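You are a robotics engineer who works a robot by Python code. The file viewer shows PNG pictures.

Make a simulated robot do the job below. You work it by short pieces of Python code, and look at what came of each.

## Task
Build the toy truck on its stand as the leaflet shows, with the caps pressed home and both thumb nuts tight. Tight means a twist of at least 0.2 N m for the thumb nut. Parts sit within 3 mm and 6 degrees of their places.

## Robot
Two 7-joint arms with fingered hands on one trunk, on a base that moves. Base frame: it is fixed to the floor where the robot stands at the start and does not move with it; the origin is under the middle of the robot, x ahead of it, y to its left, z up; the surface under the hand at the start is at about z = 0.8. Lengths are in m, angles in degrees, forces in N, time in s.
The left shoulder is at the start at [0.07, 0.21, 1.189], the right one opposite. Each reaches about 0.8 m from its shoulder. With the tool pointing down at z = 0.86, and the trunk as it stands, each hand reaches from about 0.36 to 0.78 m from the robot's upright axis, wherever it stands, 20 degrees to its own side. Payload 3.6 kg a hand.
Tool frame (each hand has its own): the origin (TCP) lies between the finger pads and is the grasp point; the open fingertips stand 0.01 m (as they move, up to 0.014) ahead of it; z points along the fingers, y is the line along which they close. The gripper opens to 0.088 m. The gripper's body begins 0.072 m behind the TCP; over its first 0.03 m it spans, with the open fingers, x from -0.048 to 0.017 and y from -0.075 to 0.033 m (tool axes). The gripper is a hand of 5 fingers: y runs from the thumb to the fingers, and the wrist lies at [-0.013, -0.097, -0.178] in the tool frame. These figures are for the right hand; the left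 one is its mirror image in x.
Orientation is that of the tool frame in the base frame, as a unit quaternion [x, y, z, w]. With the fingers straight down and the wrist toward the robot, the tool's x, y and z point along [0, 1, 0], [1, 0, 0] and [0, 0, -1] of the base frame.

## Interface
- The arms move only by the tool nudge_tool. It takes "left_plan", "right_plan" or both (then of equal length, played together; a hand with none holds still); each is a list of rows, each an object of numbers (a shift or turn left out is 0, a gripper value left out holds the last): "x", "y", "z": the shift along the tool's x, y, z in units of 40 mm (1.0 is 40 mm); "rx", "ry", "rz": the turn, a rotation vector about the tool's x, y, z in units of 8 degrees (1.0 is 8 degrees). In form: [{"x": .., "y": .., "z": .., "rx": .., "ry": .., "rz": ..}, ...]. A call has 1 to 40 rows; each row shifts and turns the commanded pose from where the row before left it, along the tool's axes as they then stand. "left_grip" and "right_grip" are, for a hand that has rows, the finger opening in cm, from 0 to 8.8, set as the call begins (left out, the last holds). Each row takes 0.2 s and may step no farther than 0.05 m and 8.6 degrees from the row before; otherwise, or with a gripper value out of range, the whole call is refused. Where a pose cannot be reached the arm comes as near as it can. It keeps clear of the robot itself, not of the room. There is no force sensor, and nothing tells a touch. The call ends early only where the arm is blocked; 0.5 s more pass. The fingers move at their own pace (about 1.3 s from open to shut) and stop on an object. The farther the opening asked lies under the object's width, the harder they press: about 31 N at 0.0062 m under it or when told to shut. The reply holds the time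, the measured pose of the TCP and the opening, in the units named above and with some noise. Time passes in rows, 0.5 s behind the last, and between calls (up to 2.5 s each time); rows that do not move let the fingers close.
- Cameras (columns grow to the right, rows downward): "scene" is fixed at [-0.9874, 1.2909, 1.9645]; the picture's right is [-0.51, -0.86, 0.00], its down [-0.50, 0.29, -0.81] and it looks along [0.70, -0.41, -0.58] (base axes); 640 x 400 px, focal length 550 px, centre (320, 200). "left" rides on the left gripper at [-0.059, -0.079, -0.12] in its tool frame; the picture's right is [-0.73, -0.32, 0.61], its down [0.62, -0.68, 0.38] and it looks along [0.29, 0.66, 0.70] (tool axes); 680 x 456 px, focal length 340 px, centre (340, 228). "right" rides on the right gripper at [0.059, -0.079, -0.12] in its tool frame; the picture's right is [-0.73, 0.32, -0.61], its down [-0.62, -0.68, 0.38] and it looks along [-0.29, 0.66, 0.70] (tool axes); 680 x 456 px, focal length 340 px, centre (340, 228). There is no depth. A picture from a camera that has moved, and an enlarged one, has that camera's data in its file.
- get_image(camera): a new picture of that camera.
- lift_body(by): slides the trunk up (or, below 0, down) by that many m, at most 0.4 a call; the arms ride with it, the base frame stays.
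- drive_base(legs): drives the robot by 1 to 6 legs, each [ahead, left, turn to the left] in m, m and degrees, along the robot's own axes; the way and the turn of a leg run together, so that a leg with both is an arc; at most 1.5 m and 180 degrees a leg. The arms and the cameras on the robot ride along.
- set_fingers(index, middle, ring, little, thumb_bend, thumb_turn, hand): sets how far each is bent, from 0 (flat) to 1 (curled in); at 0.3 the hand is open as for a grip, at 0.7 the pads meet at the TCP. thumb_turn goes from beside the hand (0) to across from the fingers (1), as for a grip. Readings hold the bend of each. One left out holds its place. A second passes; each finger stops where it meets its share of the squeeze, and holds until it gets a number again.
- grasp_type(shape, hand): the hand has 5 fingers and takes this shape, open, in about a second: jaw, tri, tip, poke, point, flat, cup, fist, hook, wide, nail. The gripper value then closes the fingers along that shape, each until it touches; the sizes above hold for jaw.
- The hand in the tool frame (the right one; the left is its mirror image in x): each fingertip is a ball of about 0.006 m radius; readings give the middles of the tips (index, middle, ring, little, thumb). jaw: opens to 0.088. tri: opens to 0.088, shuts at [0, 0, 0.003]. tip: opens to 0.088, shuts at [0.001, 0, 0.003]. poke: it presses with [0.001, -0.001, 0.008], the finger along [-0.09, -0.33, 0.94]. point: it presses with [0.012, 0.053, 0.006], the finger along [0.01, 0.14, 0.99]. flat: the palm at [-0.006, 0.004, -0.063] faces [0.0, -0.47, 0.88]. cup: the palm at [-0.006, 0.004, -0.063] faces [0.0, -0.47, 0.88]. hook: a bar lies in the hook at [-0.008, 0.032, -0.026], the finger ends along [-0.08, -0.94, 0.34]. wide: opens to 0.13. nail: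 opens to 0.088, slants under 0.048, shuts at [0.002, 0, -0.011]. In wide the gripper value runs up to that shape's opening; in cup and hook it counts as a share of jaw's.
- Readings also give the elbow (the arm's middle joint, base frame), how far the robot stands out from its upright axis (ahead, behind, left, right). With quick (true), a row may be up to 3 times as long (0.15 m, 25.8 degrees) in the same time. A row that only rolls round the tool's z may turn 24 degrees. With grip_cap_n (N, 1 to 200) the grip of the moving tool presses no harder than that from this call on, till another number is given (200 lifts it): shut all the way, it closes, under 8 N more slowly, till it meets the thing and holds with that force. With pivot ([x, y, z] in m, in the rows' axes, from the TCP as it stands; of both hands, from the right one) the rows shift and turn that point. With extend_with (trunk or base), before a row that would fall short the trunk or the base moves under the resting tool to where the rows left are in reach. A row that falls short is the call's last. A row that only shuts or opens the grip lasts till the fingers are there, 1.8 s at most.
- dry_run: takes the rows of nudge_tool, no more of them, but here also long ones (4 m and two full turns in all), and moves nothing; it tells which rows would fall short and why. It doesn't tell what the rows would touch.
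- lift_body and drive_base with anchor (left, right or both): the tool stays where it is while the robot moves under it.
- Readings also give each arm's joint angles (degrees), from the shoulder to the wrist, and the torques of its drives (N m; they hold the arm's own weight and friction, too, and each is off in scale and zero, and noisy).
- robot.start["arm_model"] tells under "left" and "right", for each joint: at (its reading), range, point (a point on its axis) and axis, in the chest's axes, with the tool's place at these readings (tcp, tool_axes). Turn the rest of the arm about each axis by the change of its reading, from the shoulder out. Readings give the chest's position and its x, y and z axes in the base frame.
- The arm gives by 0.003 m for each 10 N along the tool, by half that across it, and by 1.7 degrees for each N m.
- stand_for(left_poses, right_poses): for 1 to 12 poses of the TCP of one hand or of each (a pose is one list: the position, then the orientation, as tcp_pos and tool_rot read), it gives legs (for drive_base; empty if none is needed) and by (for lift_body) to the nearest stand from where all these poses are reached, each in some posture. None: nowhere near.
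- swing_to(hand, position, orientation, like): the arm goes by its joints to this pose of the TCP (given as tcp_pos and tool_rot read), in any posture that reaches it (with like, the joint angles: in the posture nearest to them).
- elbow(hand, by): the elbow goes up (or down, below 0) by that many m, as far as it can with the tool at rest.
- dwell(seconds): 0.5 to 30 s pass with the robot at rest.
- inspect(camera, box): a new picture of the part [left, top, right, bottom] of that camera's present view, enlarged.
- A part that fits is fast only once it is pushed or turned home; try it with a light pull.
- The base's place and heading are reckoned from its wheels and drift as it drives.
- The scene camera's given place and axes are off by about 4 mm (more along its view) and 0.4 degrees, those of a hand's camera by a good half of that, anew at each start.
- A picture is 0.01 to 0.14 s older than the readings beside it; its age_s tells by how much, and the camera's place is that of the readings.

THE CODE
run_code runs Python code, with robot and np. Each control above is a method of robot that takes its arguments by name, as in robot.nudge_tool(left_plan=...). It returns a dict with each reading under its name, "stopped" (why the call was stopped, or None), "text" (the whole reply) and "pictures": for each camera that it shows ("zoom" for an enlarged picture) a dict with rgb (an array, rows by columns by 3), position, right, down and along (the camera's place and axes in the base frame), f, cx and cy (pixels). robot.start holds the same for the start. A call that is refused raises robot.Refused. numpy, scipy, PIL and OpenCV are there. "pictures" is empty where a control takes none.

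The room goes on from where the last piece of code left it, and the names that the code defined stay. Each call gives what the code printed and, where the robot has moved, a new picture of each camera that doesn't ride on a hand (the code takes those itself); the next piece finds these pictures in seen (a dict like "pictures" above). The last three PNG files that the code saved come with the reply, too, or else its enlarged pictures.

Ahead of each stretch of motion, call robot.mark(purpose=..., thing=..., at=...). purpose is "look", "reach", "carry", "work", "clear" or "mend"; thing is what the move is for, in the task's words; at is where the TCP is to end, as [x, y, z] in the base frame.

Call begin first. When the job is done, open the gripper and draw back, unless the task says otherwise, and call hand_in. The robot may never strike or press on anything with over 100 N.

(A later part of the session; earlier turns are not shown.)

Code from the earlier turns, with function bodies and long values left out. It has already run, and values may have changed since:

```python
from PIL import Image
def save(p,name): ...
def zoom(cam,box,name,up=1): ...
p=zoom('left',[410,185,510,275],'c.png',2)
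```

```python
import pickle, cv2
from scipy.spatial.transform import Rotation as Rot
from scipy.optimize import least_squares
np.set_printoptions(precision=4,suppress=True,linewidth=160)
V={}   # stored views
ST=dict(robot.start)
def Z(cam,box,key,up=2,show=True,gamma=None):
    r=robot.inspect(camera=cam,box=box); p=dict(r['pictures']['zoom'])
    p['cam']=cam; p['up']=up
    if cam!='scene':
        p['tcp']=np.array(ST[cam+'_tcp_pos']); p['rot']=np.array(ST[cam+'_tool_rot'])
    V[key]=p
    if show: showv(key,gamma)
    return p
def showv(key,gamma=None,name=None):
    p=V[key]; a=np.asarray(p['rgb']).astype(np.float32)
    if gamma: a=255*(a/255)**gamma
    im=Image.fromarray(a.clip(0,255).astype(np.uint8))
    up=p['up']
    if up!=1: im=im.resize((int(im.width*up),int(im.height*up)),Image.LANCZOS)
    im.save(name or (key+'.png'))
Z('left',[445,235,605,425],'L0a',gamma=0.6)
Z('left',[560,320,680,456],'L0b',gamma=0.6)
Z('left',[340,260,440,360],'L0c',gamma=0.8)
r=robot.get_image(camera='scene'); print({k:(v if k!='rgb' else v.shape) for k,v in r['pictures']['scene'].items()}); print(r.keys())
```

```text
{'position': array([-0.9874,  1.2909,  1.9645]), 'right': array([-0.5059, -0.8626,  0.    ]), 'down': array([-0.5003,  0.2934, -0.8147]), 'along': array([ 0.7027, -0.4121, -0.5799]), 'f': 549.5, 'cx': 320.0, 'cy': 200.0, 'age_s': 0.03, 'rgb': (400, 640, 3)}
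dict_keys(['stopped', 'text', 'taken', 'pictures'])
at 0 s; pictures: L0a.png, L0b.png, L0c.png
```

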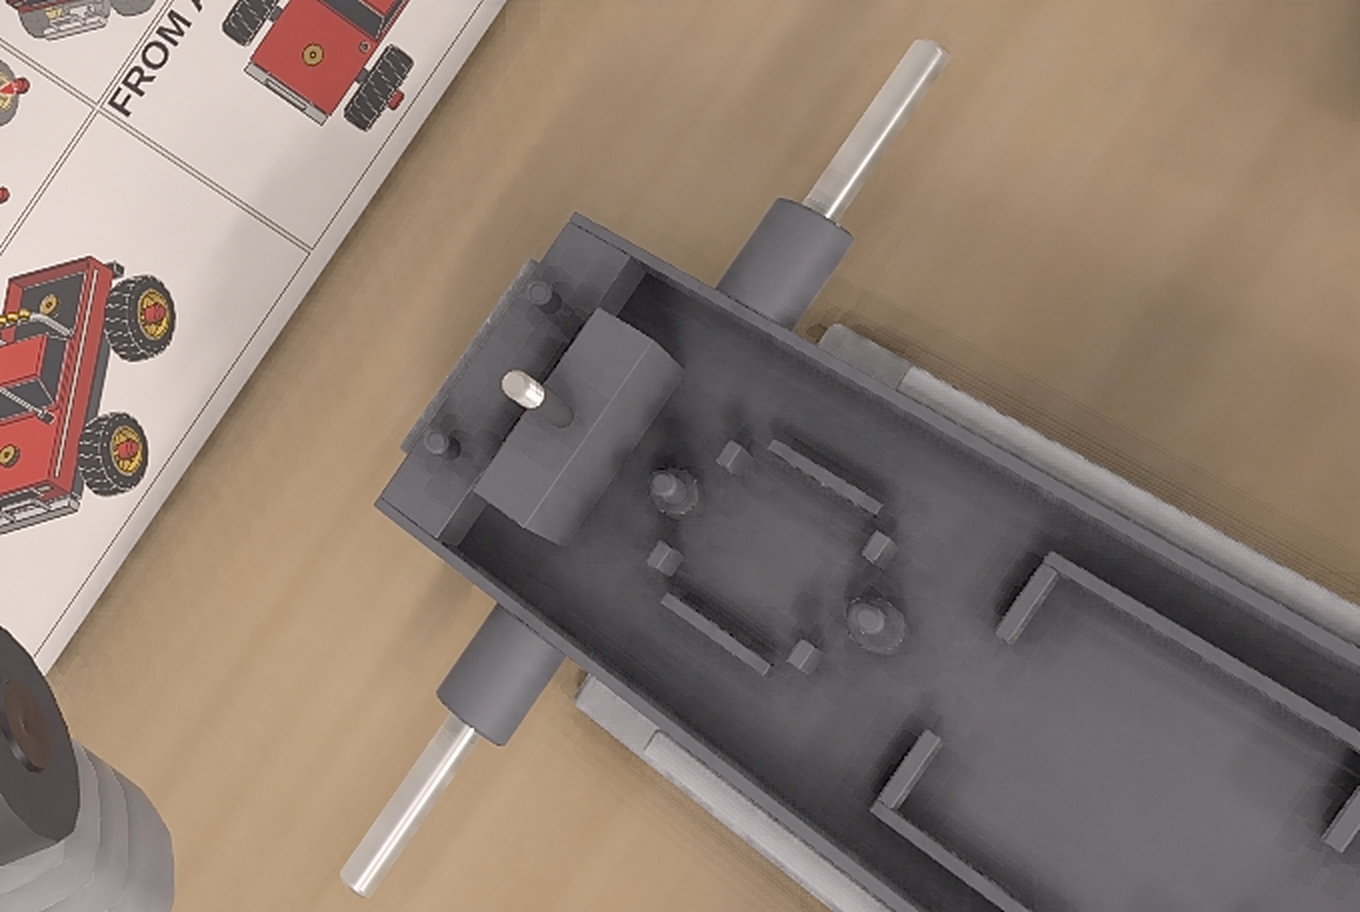

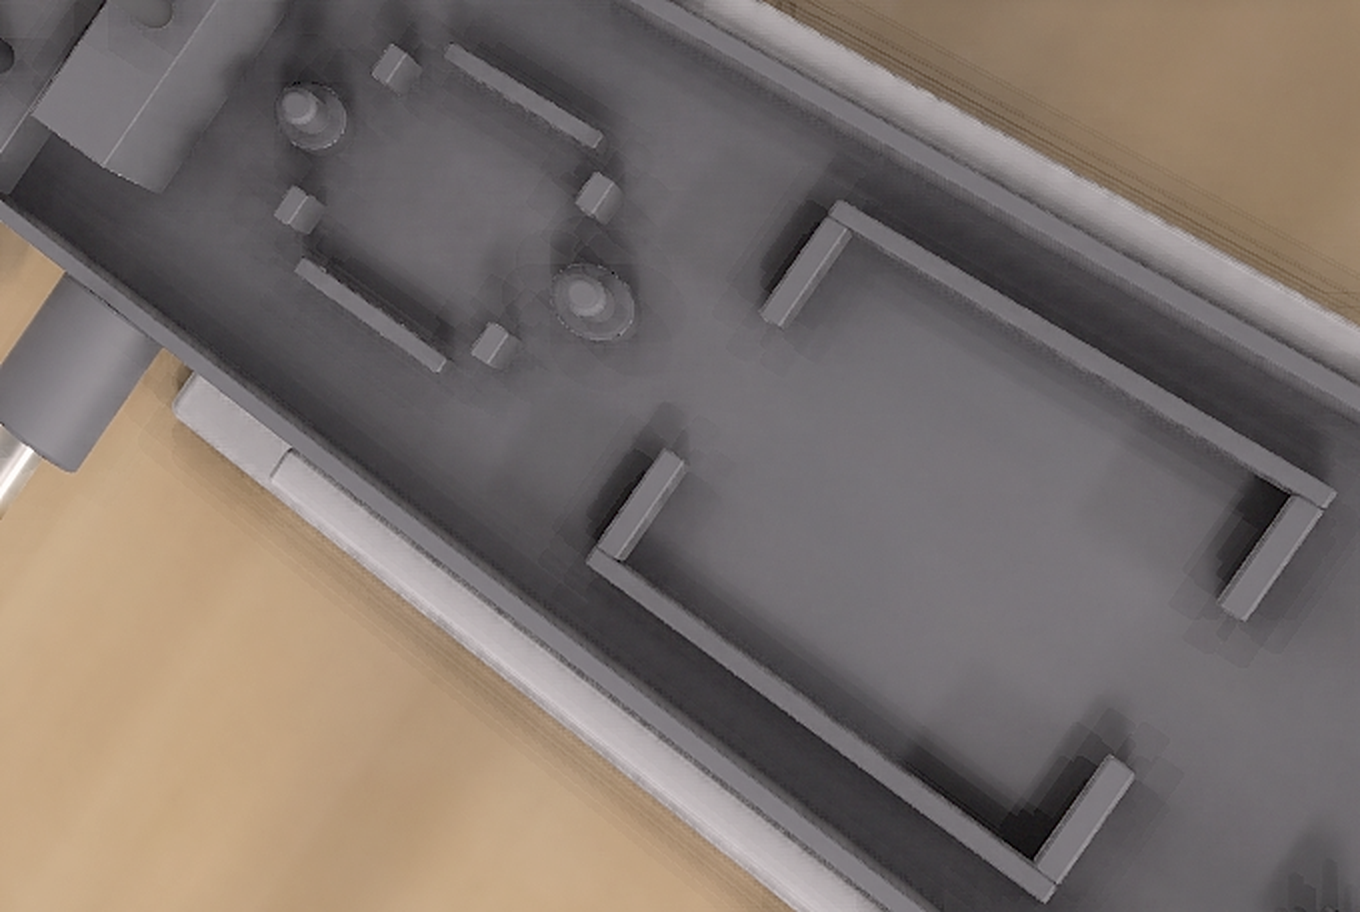

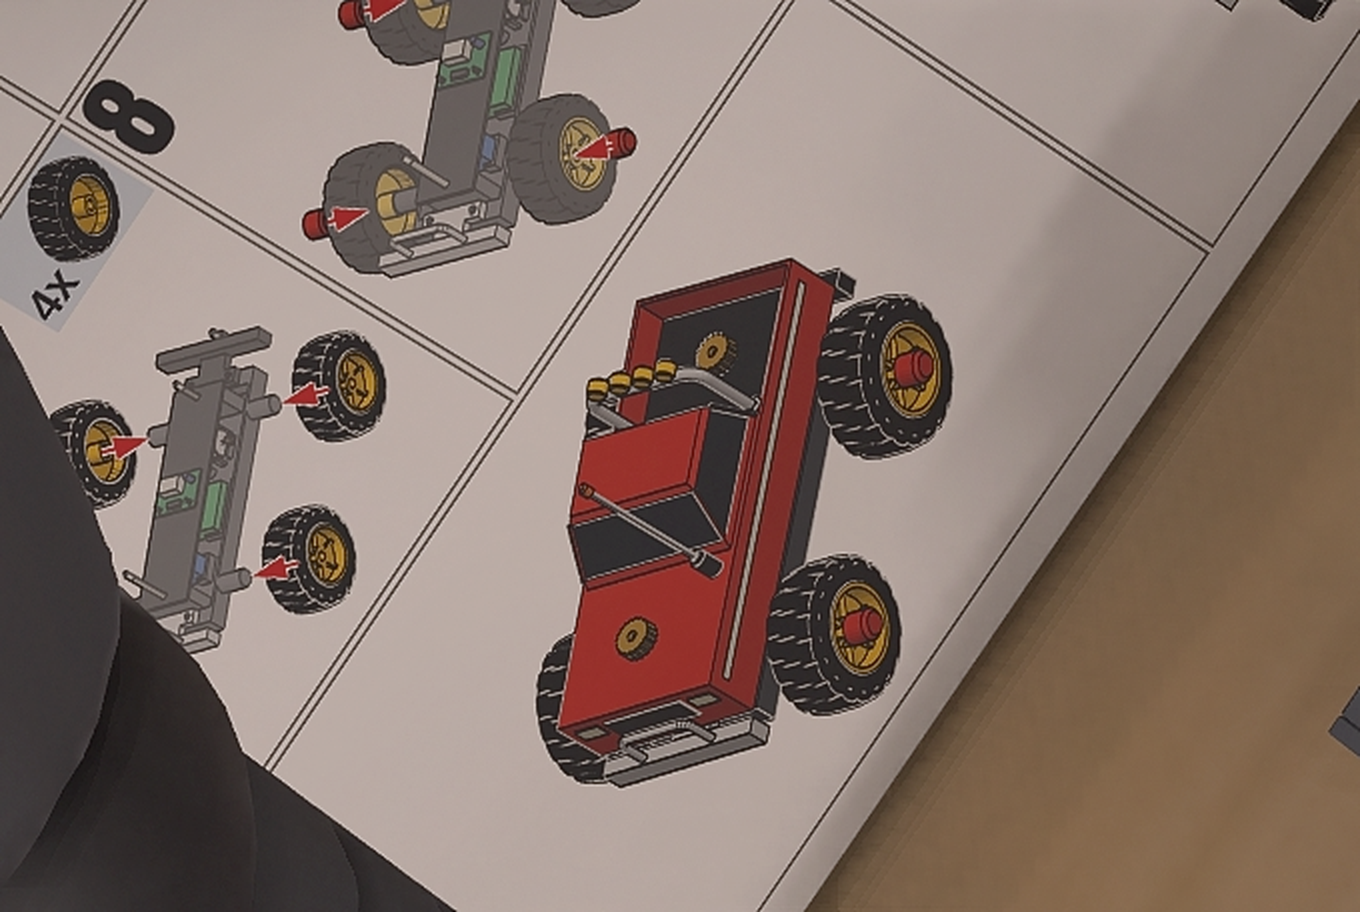

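```python
from PIL import ImageDraw, ImageFont
def Z(cam,box,key,up=2,show=True,gamma=None,n=1):
    acc=None
    for i in range(n):
        r=robot.inspect(camera=cam,box=[float(b) for b in box]); p=dict(r['pictures']['zoom'])
        a=np.asarray(p['rgb']).astype(np.float32); acc=a if acc is None else acc+a
    p['rgb']=(acc/n).round().astype(np.uint8)
    p['cam']=cam; p['up']=up
    if cam!='scene':
        p['tcp']=np.array(ST[cam+'_tcp_pos']); p['rot']=np.array(ST[cam+'_tool_rot'])
    V[key]=p
    if show: showv(key,gamma)
    return p
def G(cam,key,up=2,show=True,gamma=None):
    r=robot.get_image(camera=cam); p=dict(r['pictures'][cam]); p['cam']=cam; p['up']=up
    if cam!='scene':
        p['tcp']=np.array(ST[cam+'_tcp_pos']); p['rot']=np.array(ST[cam+'_tool_rot'])
    V[key]=p
    if show: showv(key,gamma)
    return p
# camera corrections: (rotvec in camera frame, translation in camera frame)
CAL={'scene':np.zeros(6),'left':np.zeros(6),'right':np.zeros(6)}
def campose(key,cal=None):
    p=V[key]; c=(cal or CAL)[p['cam']]
    R=np.array([p['right'],p['down'],p['along']],float).T
    U,_,Wt=np.linalg.svd(R); R=U@Wt
    t=np.array(p['position'],float)+R@c[3:]
    R=R@Rot.from_rotvec(c[:3]).as_matrix()
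    return R,t
def ray(key,u,v,cal=None):
    p=V[key]; R,t=campose(key,cal); up=p['up']
    d=R@np.array([(u/up-p['cx'])/p['f'],(v/up-p['cy'])/p['f'],1.0]); return t,d/np.linalg.norm(d)
def proj(key,P,cal=None):
    p=V[key]; R,t=campose(key,cal); q=(np.asarray(P,float)-t)@R
    return np.stack([(q[...,0]/q[...,2]*p['f']+p['cx'])*p['up'],(q[...,1]/q[...,2]*p['f']+p['cy'])*p['up']],-1)
def onz(key,u,v,z):
    t,d=ray(key,u,v); return t+d*(z-t[2])/d[2]
def onplane(key,u,v,P0,n):
    t,d=ray(key,u,v); return t+d*np.dot(np.array(P0)-t,n)/np.dot(d,n)
def tri(obs):
    A=np.zeros((3,3)); b=np.zeros(3); rs=[ray(*o) for o in obs]
    for t,d in rs:
        M=np.eye(3)-np.outer(d,d); A+=M; b+=M@t
    P=np.linalg.solve(A,b)
    return P,[round(1000*np.linalg.norm(np.cross(P-t,d)),2) for t,d in rs]
print(V['L0a']['f'],V['L0a']['cx'],V['L0a']['cy'])
Z('scene',[310,165,410,228],'S0a',gamma=0.65,n=4)
Z('scene',[312,168,362,208],'S0b',gamma=0.6,n=4)
Z('scene',[350,180,405,225],'S0c',gamma=0.6,n=4)
for k in ['S0a','S0b','S0c']: print(V[k]['f'],V[k]['cx'],V[k]['cy'])
```

```text
816.0 -104.0 -16.8
3488.9 66.0 222.2
5495.0 150.0 320.0
4884.4 -191.1 177.8
at 0 s; pictures: S0a.png, S0b.png, S0c.png
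```

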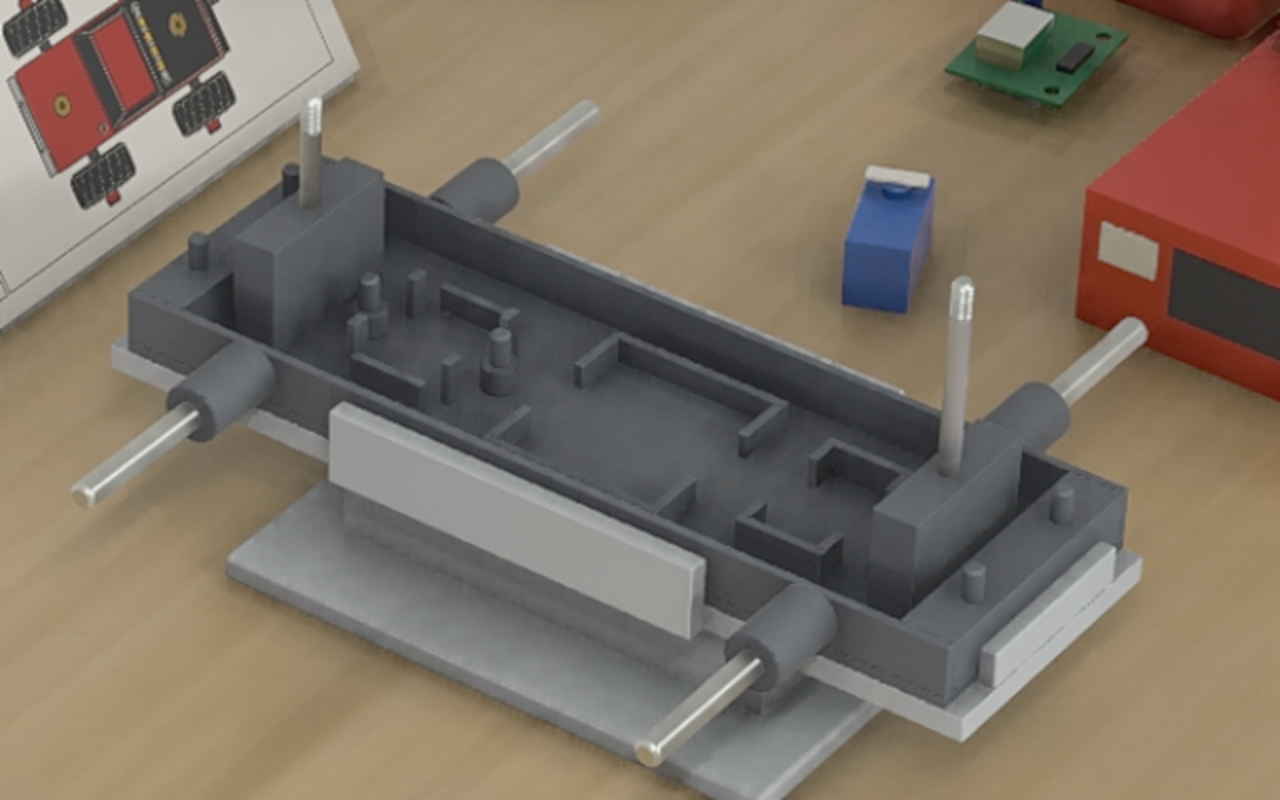

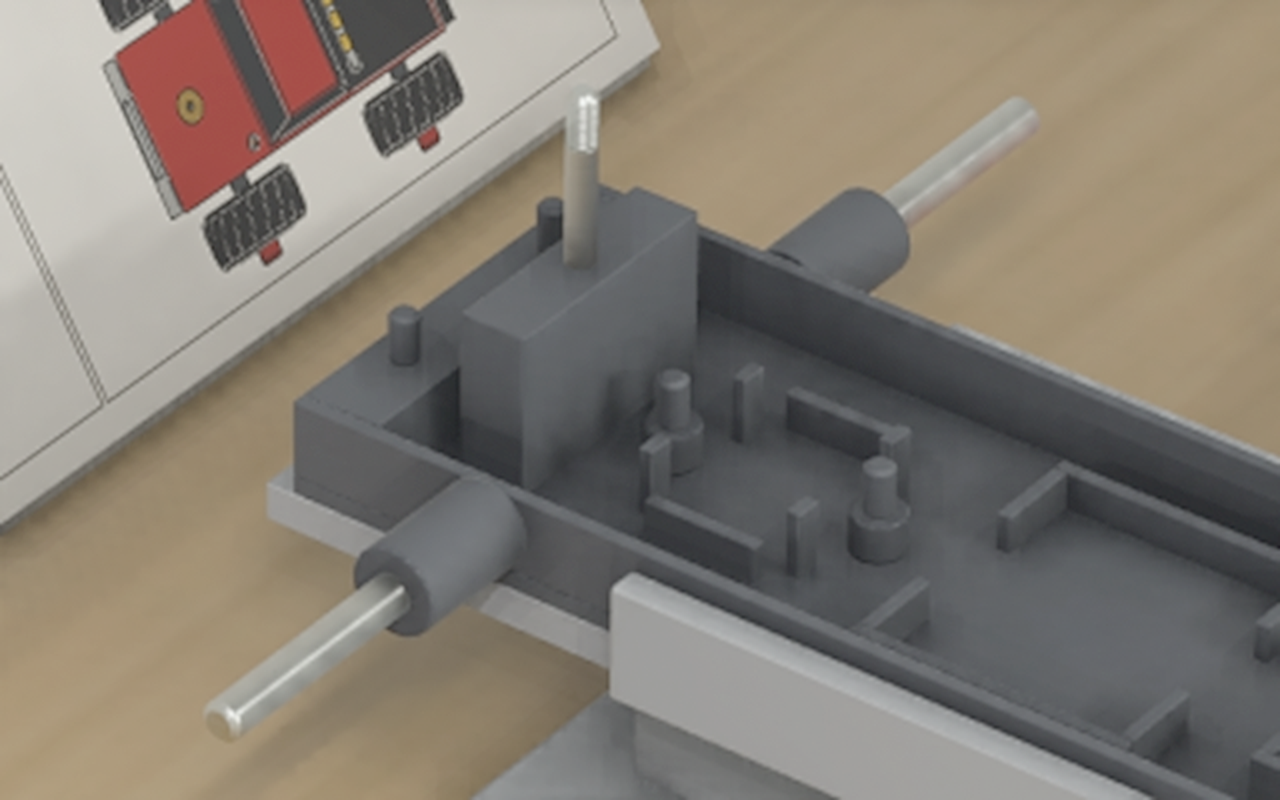

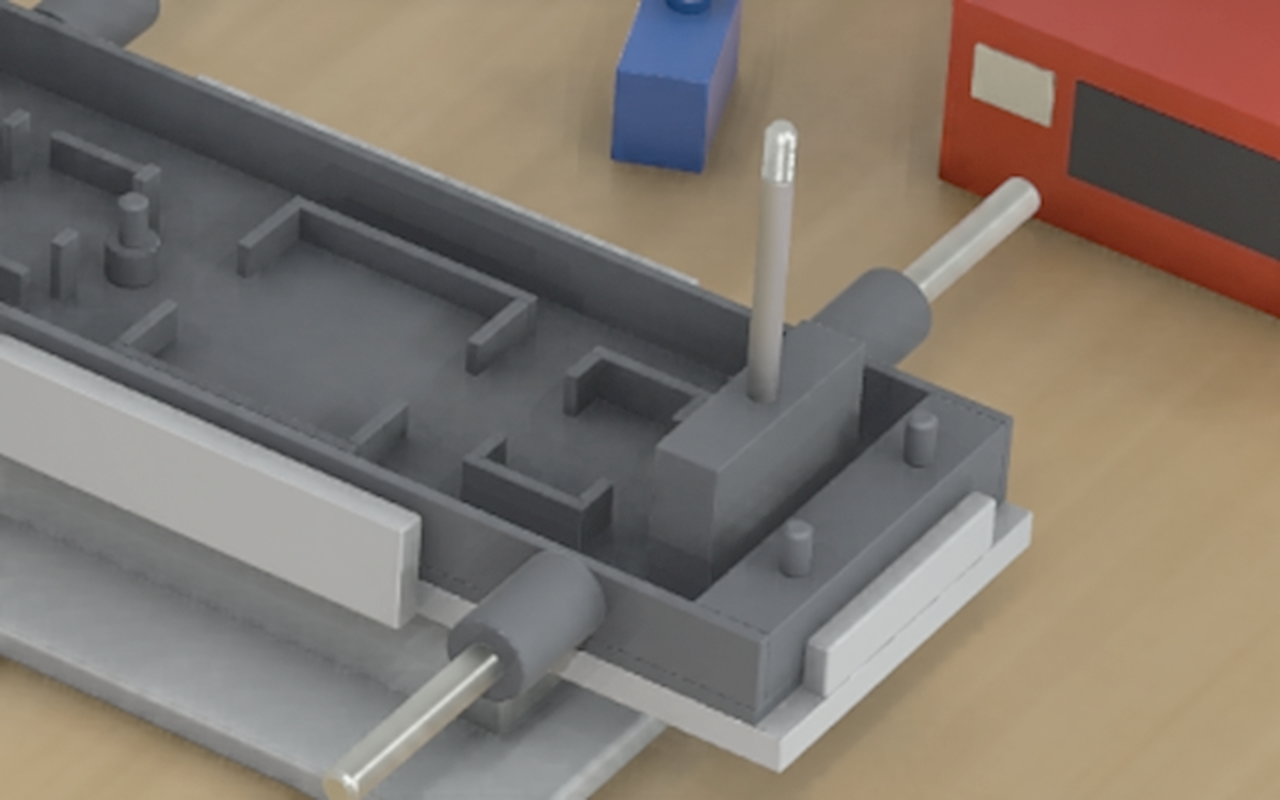

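```python
pts={
'rpost':[('L0a',516,383),('S0b',582,95)],
'rpegR':[('L0a',539,293),('S0b',550,205)],
'rpegL':[('L0a',436,441),('S0b',404,313)],
'mpeg1':[('L0a',663,484),('S0b',673,378)],
'mpeg2':[('L0a',869,618),('S0b',880,466)],
'axRL':[('L0a',354,886),('S0b',224,720)],
'axRR':[('L0a',932,48),('S0b',1022,112)],
'cornRL':[('L0a',375,503),('S0b',295,401)],
'batRR':[('L0b',838,201),('S0b',1062,460)],
'batFR':[('L0b',1337,495),('S0c',537,298)],
'blockRL_in':[('L0a',527,528),('S0b',523,337)],
}
for k,o in pts.items(): print(k,*tri(o))
Z('left',[440,70,600,180],'L0d',gamma=0.7)
Z('right',[0,10,200,150],'R0a',gamma=0.7)
Z('right',[10,130,290,290],'R0b',gamma=0.6)
```

```text
rpost [0.3837 0.4327 0.9314] [np.float64(2.69), np.float64(2.69)]
rpegR [0.4118 0.4211 0.8886] [np.float64(2.47), np.float64(2.47)]
rpegL [0.3961 0.4612 0.8883] [np.float64(2.71), np.float64(2.71)]
mpeg1 [0.3646 0.4252 0.8802] [np.float64(3.03), np.float64(3.03)]
mpeg2 [0.3239 0.4084 0.8794] [np.float64(3.2), np.float64(3.2)]
axRL [0.328  0.5378 0.8704] [np.float64(3.1), np.float64(3.1)]
axRR [0.4144 0.3188 0.8732] [np.float64(3.26), np.float64(3.26)]
cornRL [0.3947 0.4841 0.8782] [np.float64(2.63), np.float64(2.63)]
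batRR [0.32   0.3729 0.8704] [np.float64(3.45), np.float64(3.45)]
batFR [0.2676 0.3516 0.8693] [np.float64(3.81), np.float64(3.81)]
blockRL_in [0.3676 0.4537 0.8968] [np.float64(2.41), np.float64(2.41)]
at 0 s; pictures: L0d.png, R0a.png, R0b.png
```

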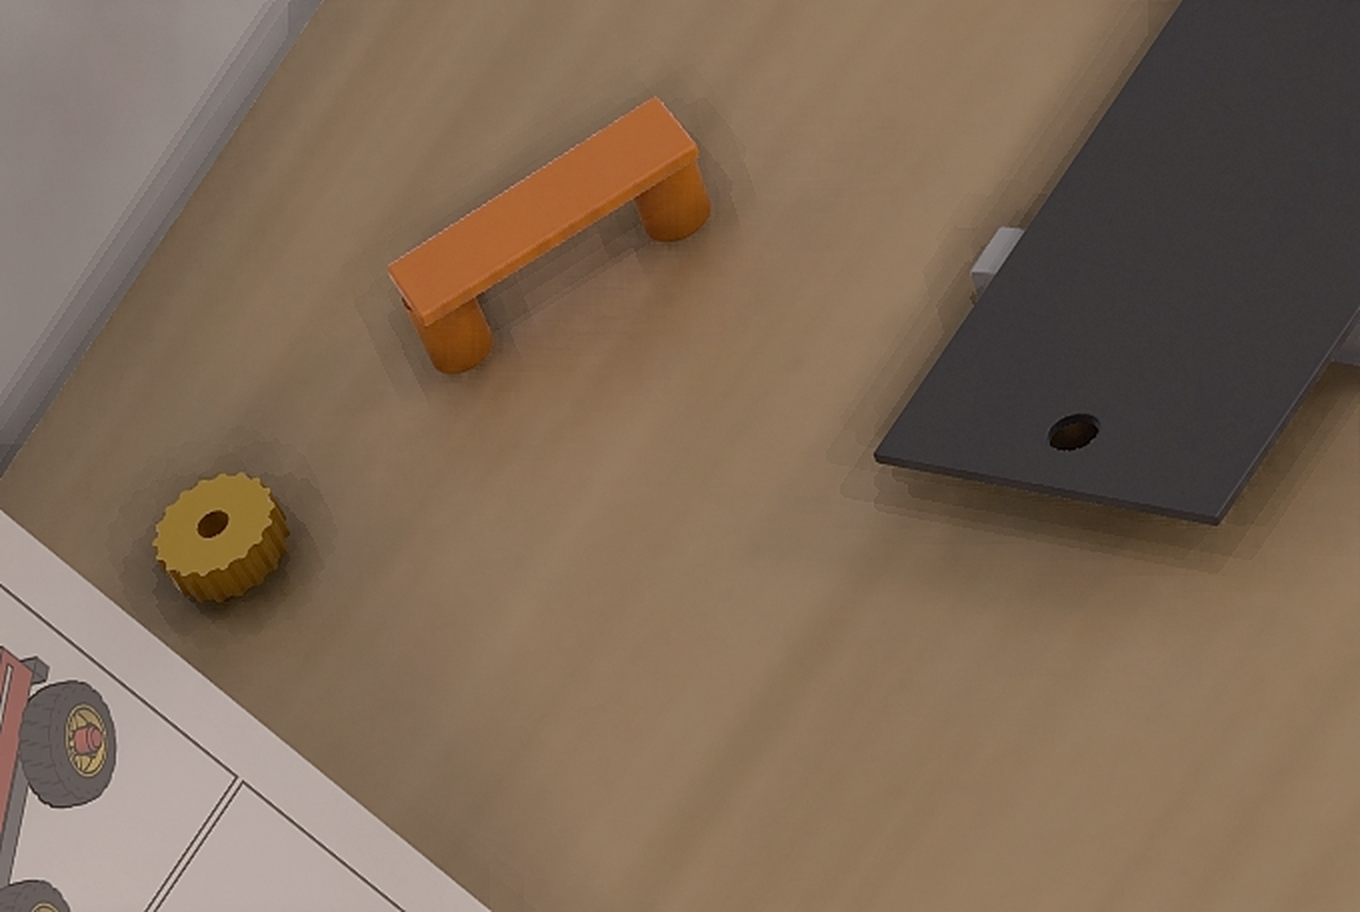

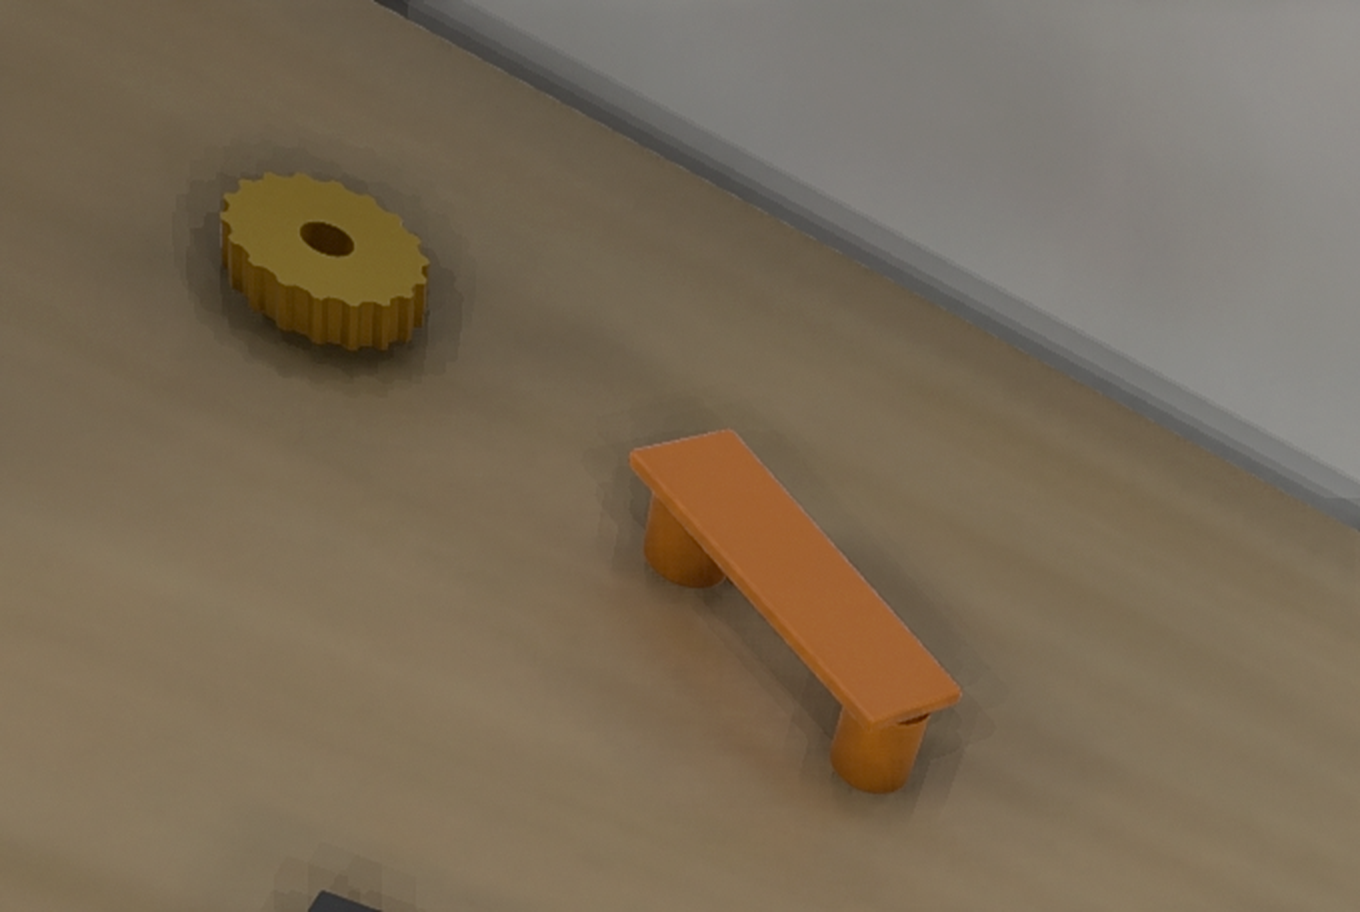

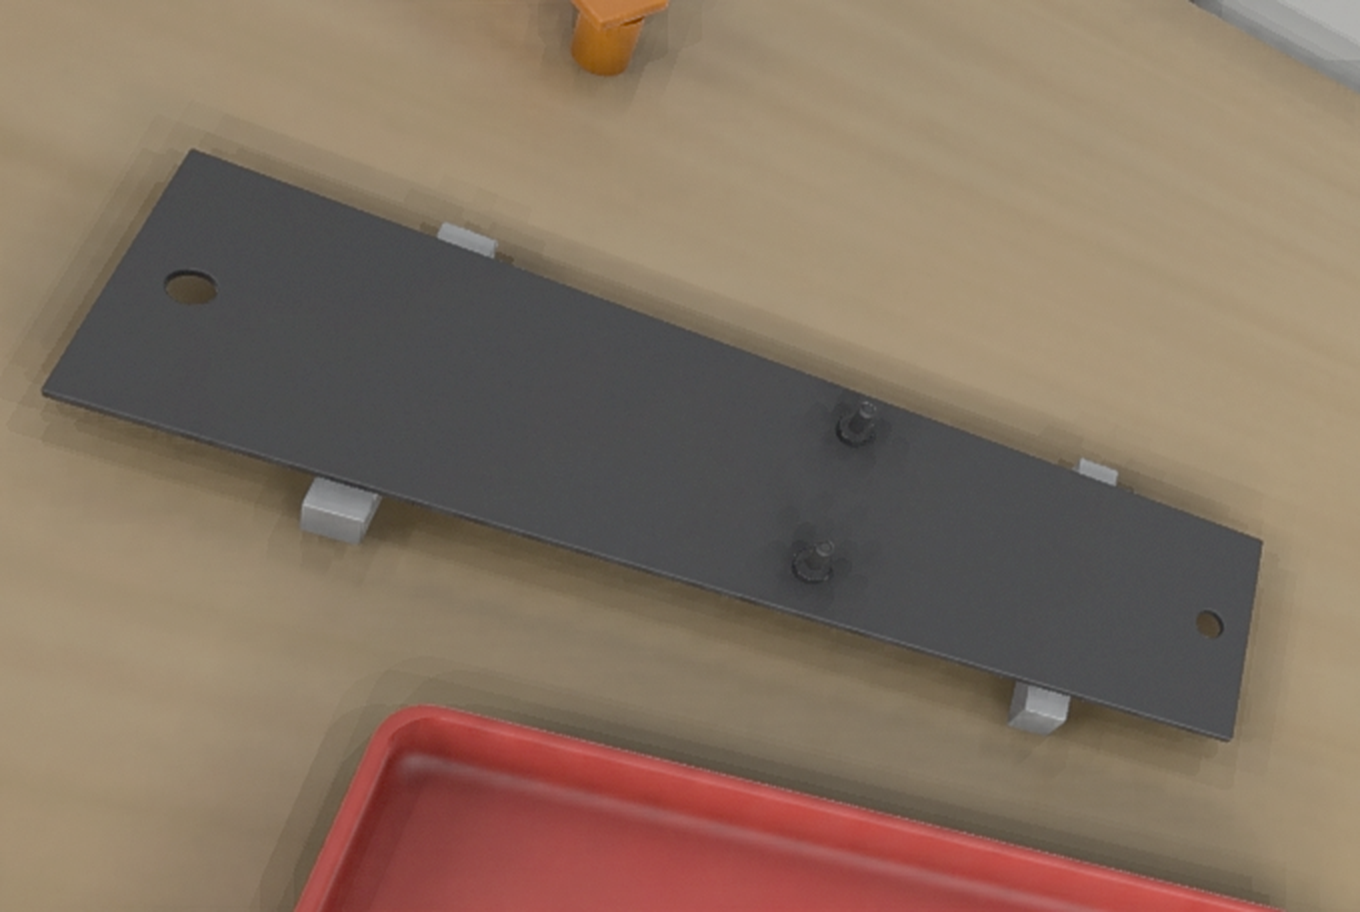

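```python
G('scene','S0',up=2,show=True)
G('left','L0',up=2,show=False); G('right','R0',up=2,show=False)
def topmap(keys,z,x0,x1,y0,y1,res,name,grid=0.1,frame=None,gamma=None):
    # image: up = +x, left = +y  (of frame)
    xs=np.arange(x1,x0,-res); ys=np.arange(y1,y0,-res)
    X,Y=np.meshgrid(xs,ys,indexing='ij'); P=np.stack([X,Y,np.full_like(X,z)],-1)
    if frame is not None: P=P@frame[0].T+frame[1]
    out=np.zeros(X.shape+(3,),np.uint8)
    for key in keys:
        p=V[key]; uv=proj(key,P)/p['up']-0.5
        im=cv2.remap(np.asarray(p['rgb']).astype(np.uint8),uv[...,0].astype(np.float32),uv[...,1].astype(np.float32),cv2.INTER_CUBIC)
        h,w=p['rgb'].shape[:2]; m=(uv[...,0]>1)&(uv[...,0]<w-2)&(uv[...,1]>1)&(uv[...,1]<h-2)
        out[m]=im[m]
    if gamma: out=(255*(out/255.)**gamma).astype(np.uint8)
    im=Image.fromarray(out); d=ImageDraw.Draw(im)
    for gx in np.arange(np.ceil(x0/grid)*grid,x1,grid):
        r=(x1-gx)/res; d.line([(0,r),(im.width,r)],fill=(0,255,255),width=1); d.text((2,r+1),'x%.3f'%gx,fill=(255,255,0))
    for gy in np.arange(np.ceil(y0/grid)*grid,y1,grid):
        c=(y1-gy)/res; d.line([(c,0),(c,im.height)],fill=(0,255,255),width=1); d.text((c+2,2),'y%.3f'%gy,fill=(255,255,0))
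    im.save(name)
ks=['S0']
for i,b in enumerate([[160,200,320,300],[240,240,400,340],[290,110,490,235],[290,160,450,260]]):
    Z('scene',b,'Sm%d'%i,show=False); ks.append('Sm%d'%i)
topmap(ks,0.80,-0.3,0.95,-0.4,1.2,0.00125,'map.png')
print(tri([('L0d',212,523),('R0a',327,239)]))
print(tri([('L0d',1074,430),('R0b',191,285)]))
print(tri([('L0d',876,455),('R0b',192,150)]))
print(tri([('L0d',1218,517),('R0b',43,390)]))
print(tri([('L0d',389,268),('R0a',730,430)]),tri([('L0d',656,97),('R0a',960,692)]))
```

```text
(array([0.7115, 0.301 , 0.8082]), [np.float64(1.5), np.float64(1.5)])
(array([0.5954, 0.1964, 0.8094]), [np.float64(1.9), np.float64(1.9)])
(array([0.6184, 0.2171, 0.8081]), [np.float64(1.87), np.float64(1.87)])
(array([0.5646, 0.1956, 0.8082]), [np.float64(1.96), np.float64(1.96)])
(array([0.7255, 0.2428, 0.8183]), [np.float64(1.82), np.float64(1.82)]) (array([0.7129, 0.1884, 0.8185]), [np.float64(1.7), np.float64(1.7)])
at 0 s; pictures: S0.png, map.png
```

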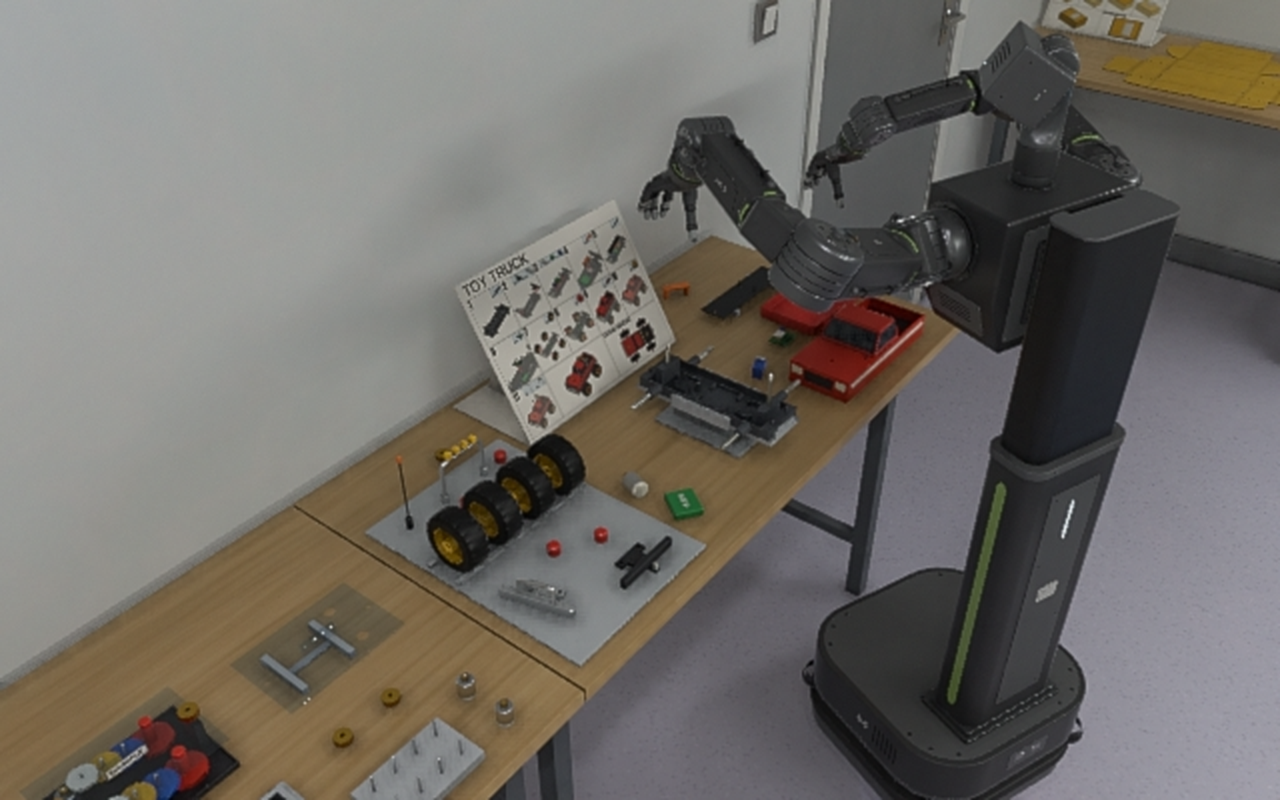

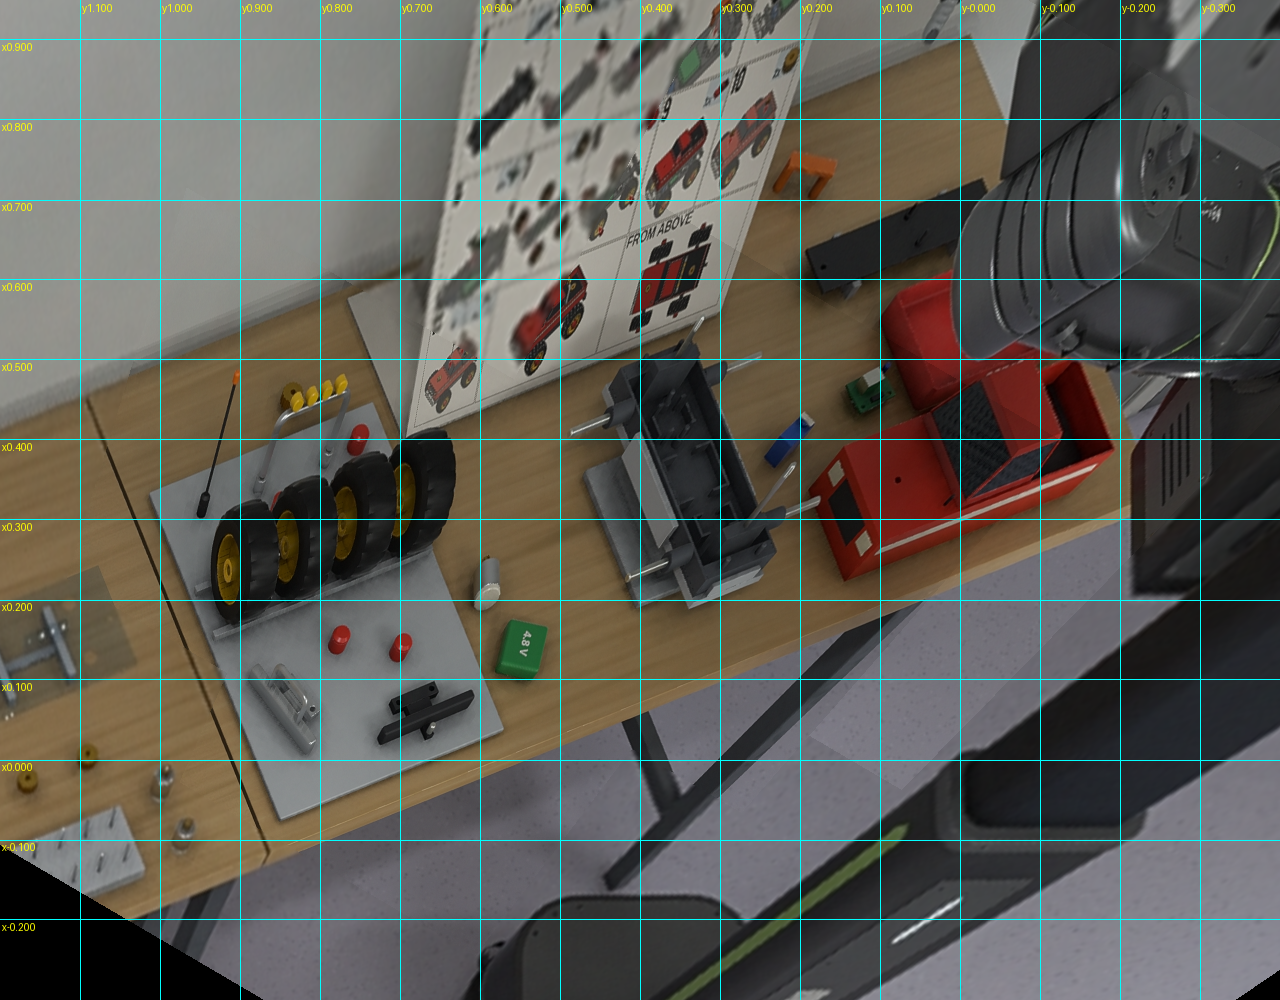

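```python
for i in range(4):
    r=robot.get_image(camera='left'); p=r['pictures']['left']; print(p['position'],p['right'],p['along'],p['age_s'],p['f'])
print(r['text'], r['taken'])
AM=robot.start['arm_model']
def fk(hand,q):
    m=AM[hand]; R=np.eye(3); t=np.zeros(3); pts=[]; axs=[]
    for i in range(7):
        a=np.array(m['axis'][i]); a=a/np.linalg.norm(a); p=np.array(m['point'][i])
        pts.append(R@p+t); axs.append(R@a)
        Ri=Rot.from_rotvec(a*np.radians(q[i]-m['at'][i])).as_matrix()
        t=t+R@(p-Ri@p); R=R@Ri
    T=np.array(m['tool_axes']).T; U,_,W=np.linalg.svd(T); T=U@W
    return R@np.array(m['tcp'])+t, R@T, np.array(pts), np.array(axs)
for h in ['left','right']:
    p,R,pts,axs=fk(h,[0]*7); print(h,p); print(R); print(pts); print(axs)
for h in ['left','right']:
    R=Rot.from_quat(ST[h+'_tool_rot']).as_matrix(); Rc,tc=campose('L0' if h=='left' else 'R0')
    print(R.T@(tc-ST[h+'_tcp_pos'])); print((R.T@Rc).T)
print(robot.dry_run(left_plan=[{'x':1}])['text'])
```

```text
[0.269  0.3913 1.2986] [-0.3245 -0.7264 -0.6059] [ 0.656   0.2887 -0.6974] 0.013 340.0
[0.269  0.3913 1.2986] [-0.3245 -0.7264 -0.6059] [ 0.656   0.2887 -0.6974] 0.013 340.0
[0.269  0.3913 1.2986] [-0.3245 -0.7264 -0.6059] [ 0.656   0.2887 -0.6974] 0.013 340.0
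[0.269  0.3913 1.2986] [-0.3245 -0.7264 -0.6059] [ 0.656   0.2887 -0.6974] 0.013 340.0
taken 
left [ 0.0396  0.1971 -0.7977]
[[-0.0002  0.7998 -0.6003]
 [ 1.      0.001   0.0009]
 [ 0.0013 -0.6003 -0.7998]]
[[ 0.0678  0.1407  0.0005]
 [ 0.0678  0.2086  0.0006]
 [ 0.0679  0.2087 -0.0914]
 [ 0.0975  0.2091 -0.3061]
 [ 0.0685  0.2092 -0.3993]
 [ 0.0688  0.2095 -0.5973]
 [ 0.0689  0.2095 -0.6523]]
[[ 0.     -1.     -0.0014]
 [ 1.      0.      0.0019]
 [-0.0019 -0.0014  1.    ]
 [ 0.0001 -1.     -0.0014]
 [-0.0018 -0.0013  1.    ]
 [ 0.0002 -1.     -0.0013]
 [-0.0018 -0.0013  1.    ]]
right [ 0.0396 -0.1983 -0.7983]
[[-0.      0.7997 -0.6004]
 [ 1.      0.0009  0.0012]
 [ 0.0015 -0.6004 -0.7997]]
[[ 0.0678 -0.144   0.0001]
 [ 0.0678 -0.212   0.    ]
 [ 0.068  -0.2118 -0.092 ]
 [ 0.0975 -0.2115 -0.3067]
 [ 0.0686 -0.2114 -0.4   ]
 [ 0.0689 -0.2112 -0.598 ]
 [ 0.069  -0.2111 -0.653 ]]
[[ 0.     -1.     -0.0014]
 [-1.      0.     -0.0019]
 [ 0.0019  0.0014 -1.    ]
 [-0.     -1.     -0.0014]
 [ 0.0019  0.0014 -1.    ]
 [-0.     -1.     -0.0014]
 [ 0.0018  0.0014 -1.    ]]
[-0.0592 -0.08   -0.1203]
[[-0.7255 -0.3254  0.6065]
 [ 0.6243 -0.682   0.3809]
 [ 0.2897  0.655   0.6979]]
[ 0.0587 -0.0784 -0.1209]
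[[-0.7261  0.3226 -0.6072]
 [-0.6239 -0.6804  0.3846]
 [-0.289   0.658   0.6953]]
every row is in reach
left fingertips at the last pose, as now bent (base frame): [[0.396, 0.483, 1.177], [0.397, 0.497, 1.176], [0.397, 0.511, 1.179], [0.395, 0.524, 1.195], [0.297, 0.489, 1.178]]
at 0 s; pictures: scene
```

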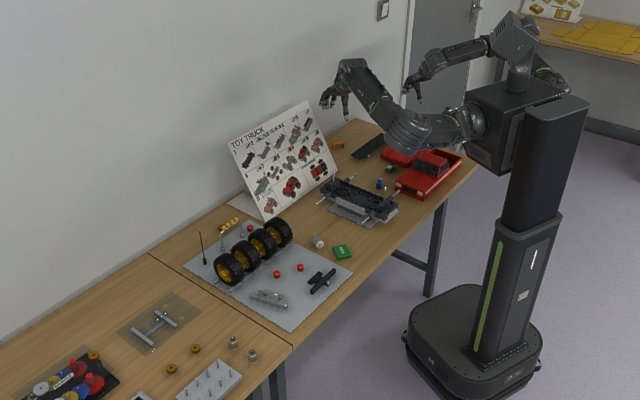

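```python
Z('scene',[325,130,405,180],'S0d',gamma=0.7,n=3)
Z('scene',[295,258,355,298],'S0e',gamma=0.5,n=3)
Z('scene',[240,278,300,316],'S0f',gamma=0.9,n=3)
```

```text
at 0 s; pictures: S0d.png, S0e.png, S0f.png
```

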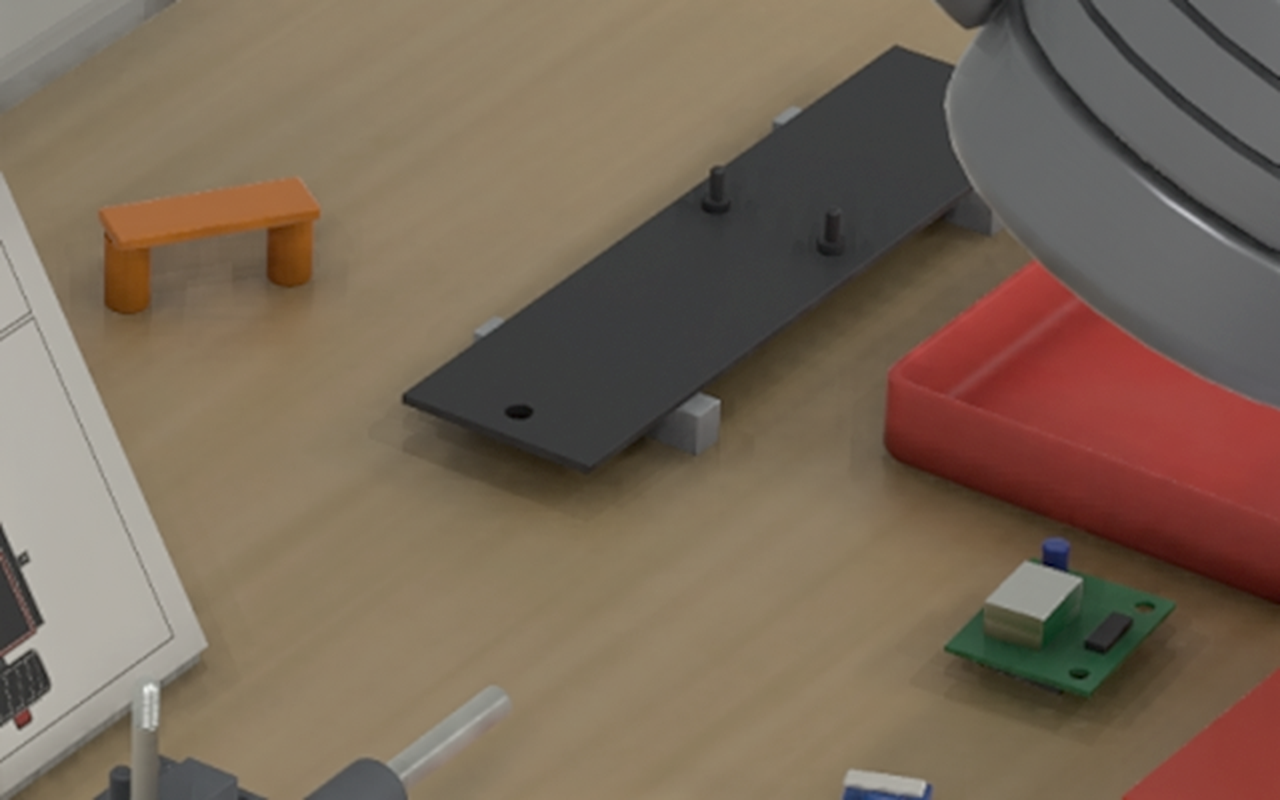

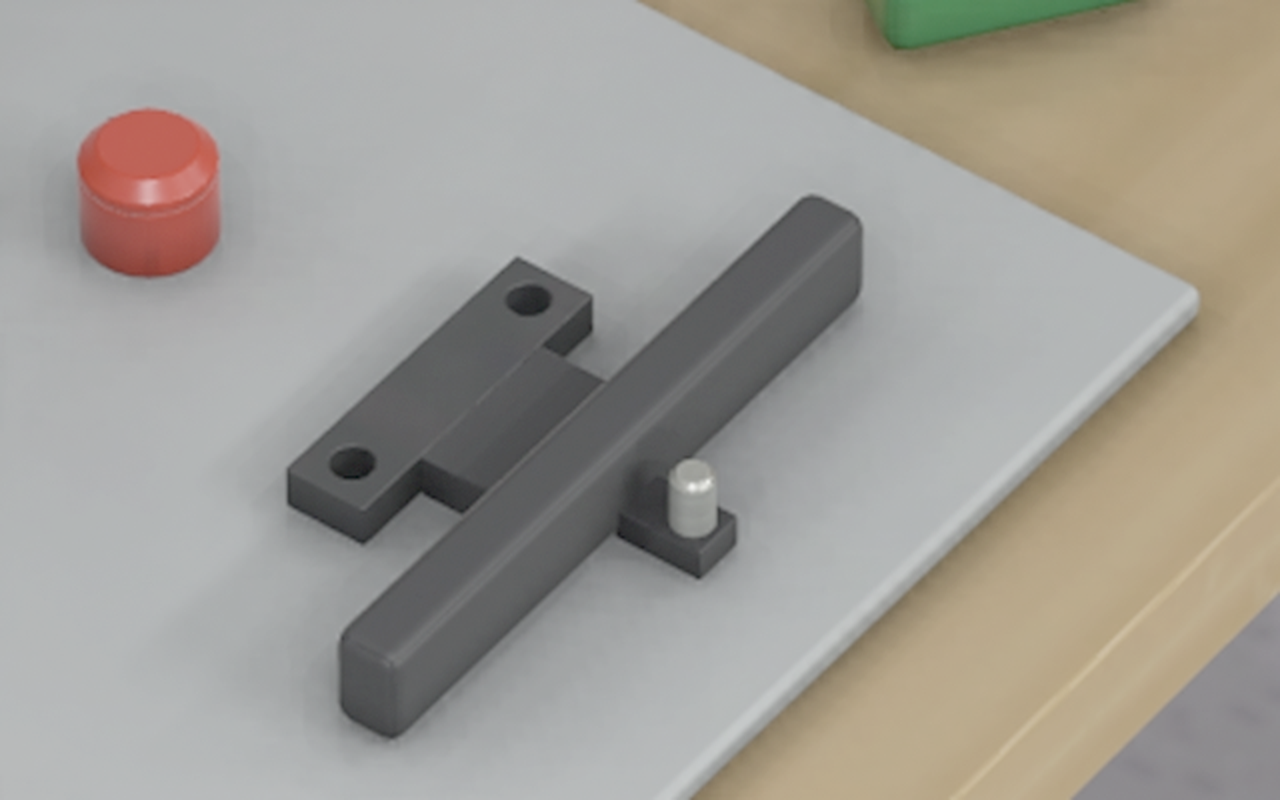

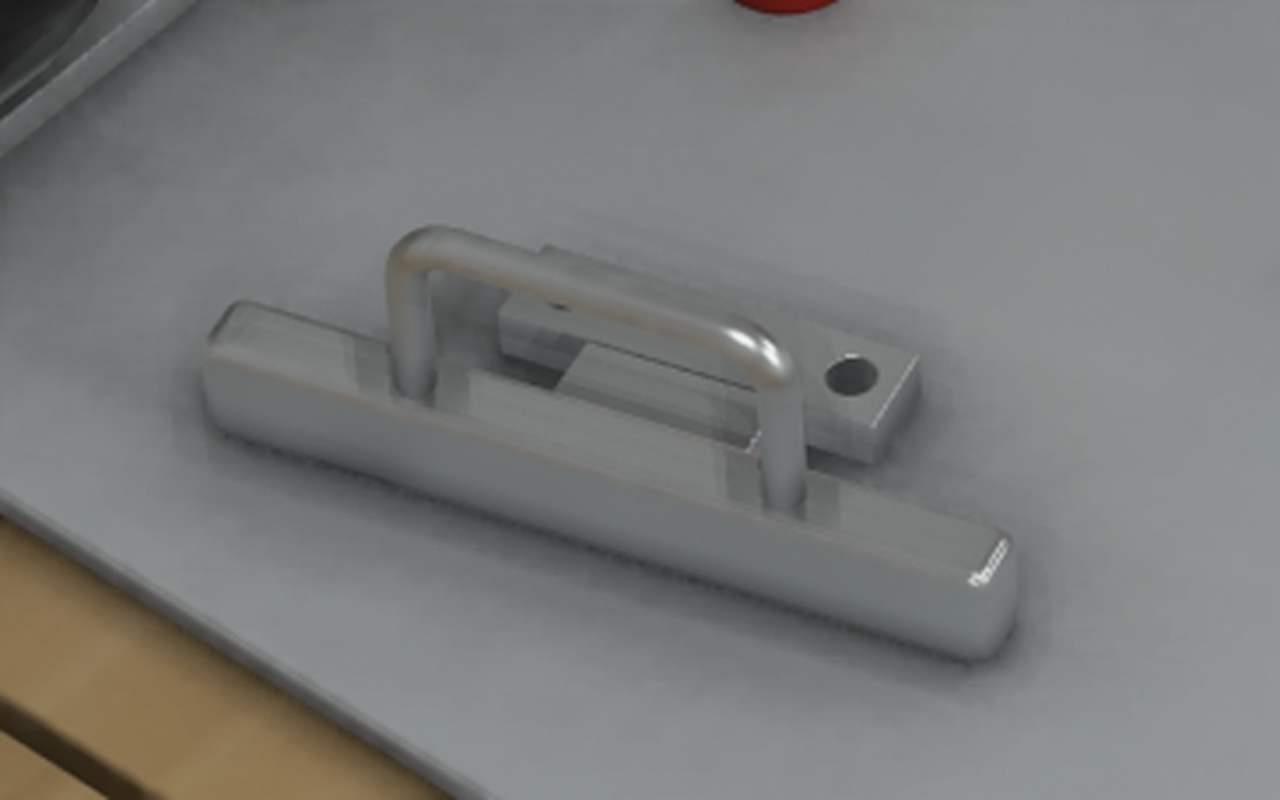

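```python
Z('scene',[302,228,362,266],'S0g',gamma=0.8,n=3)
Z('scene',[362,158,422,196],'S0h',gamma=0.8,n=3)
Z('left',[600,190,680,280],'L0e',gamma=0.7,n=1)
```

```text
at 0 s; pictures: S0g.png, S0h.png, L0e.png
```

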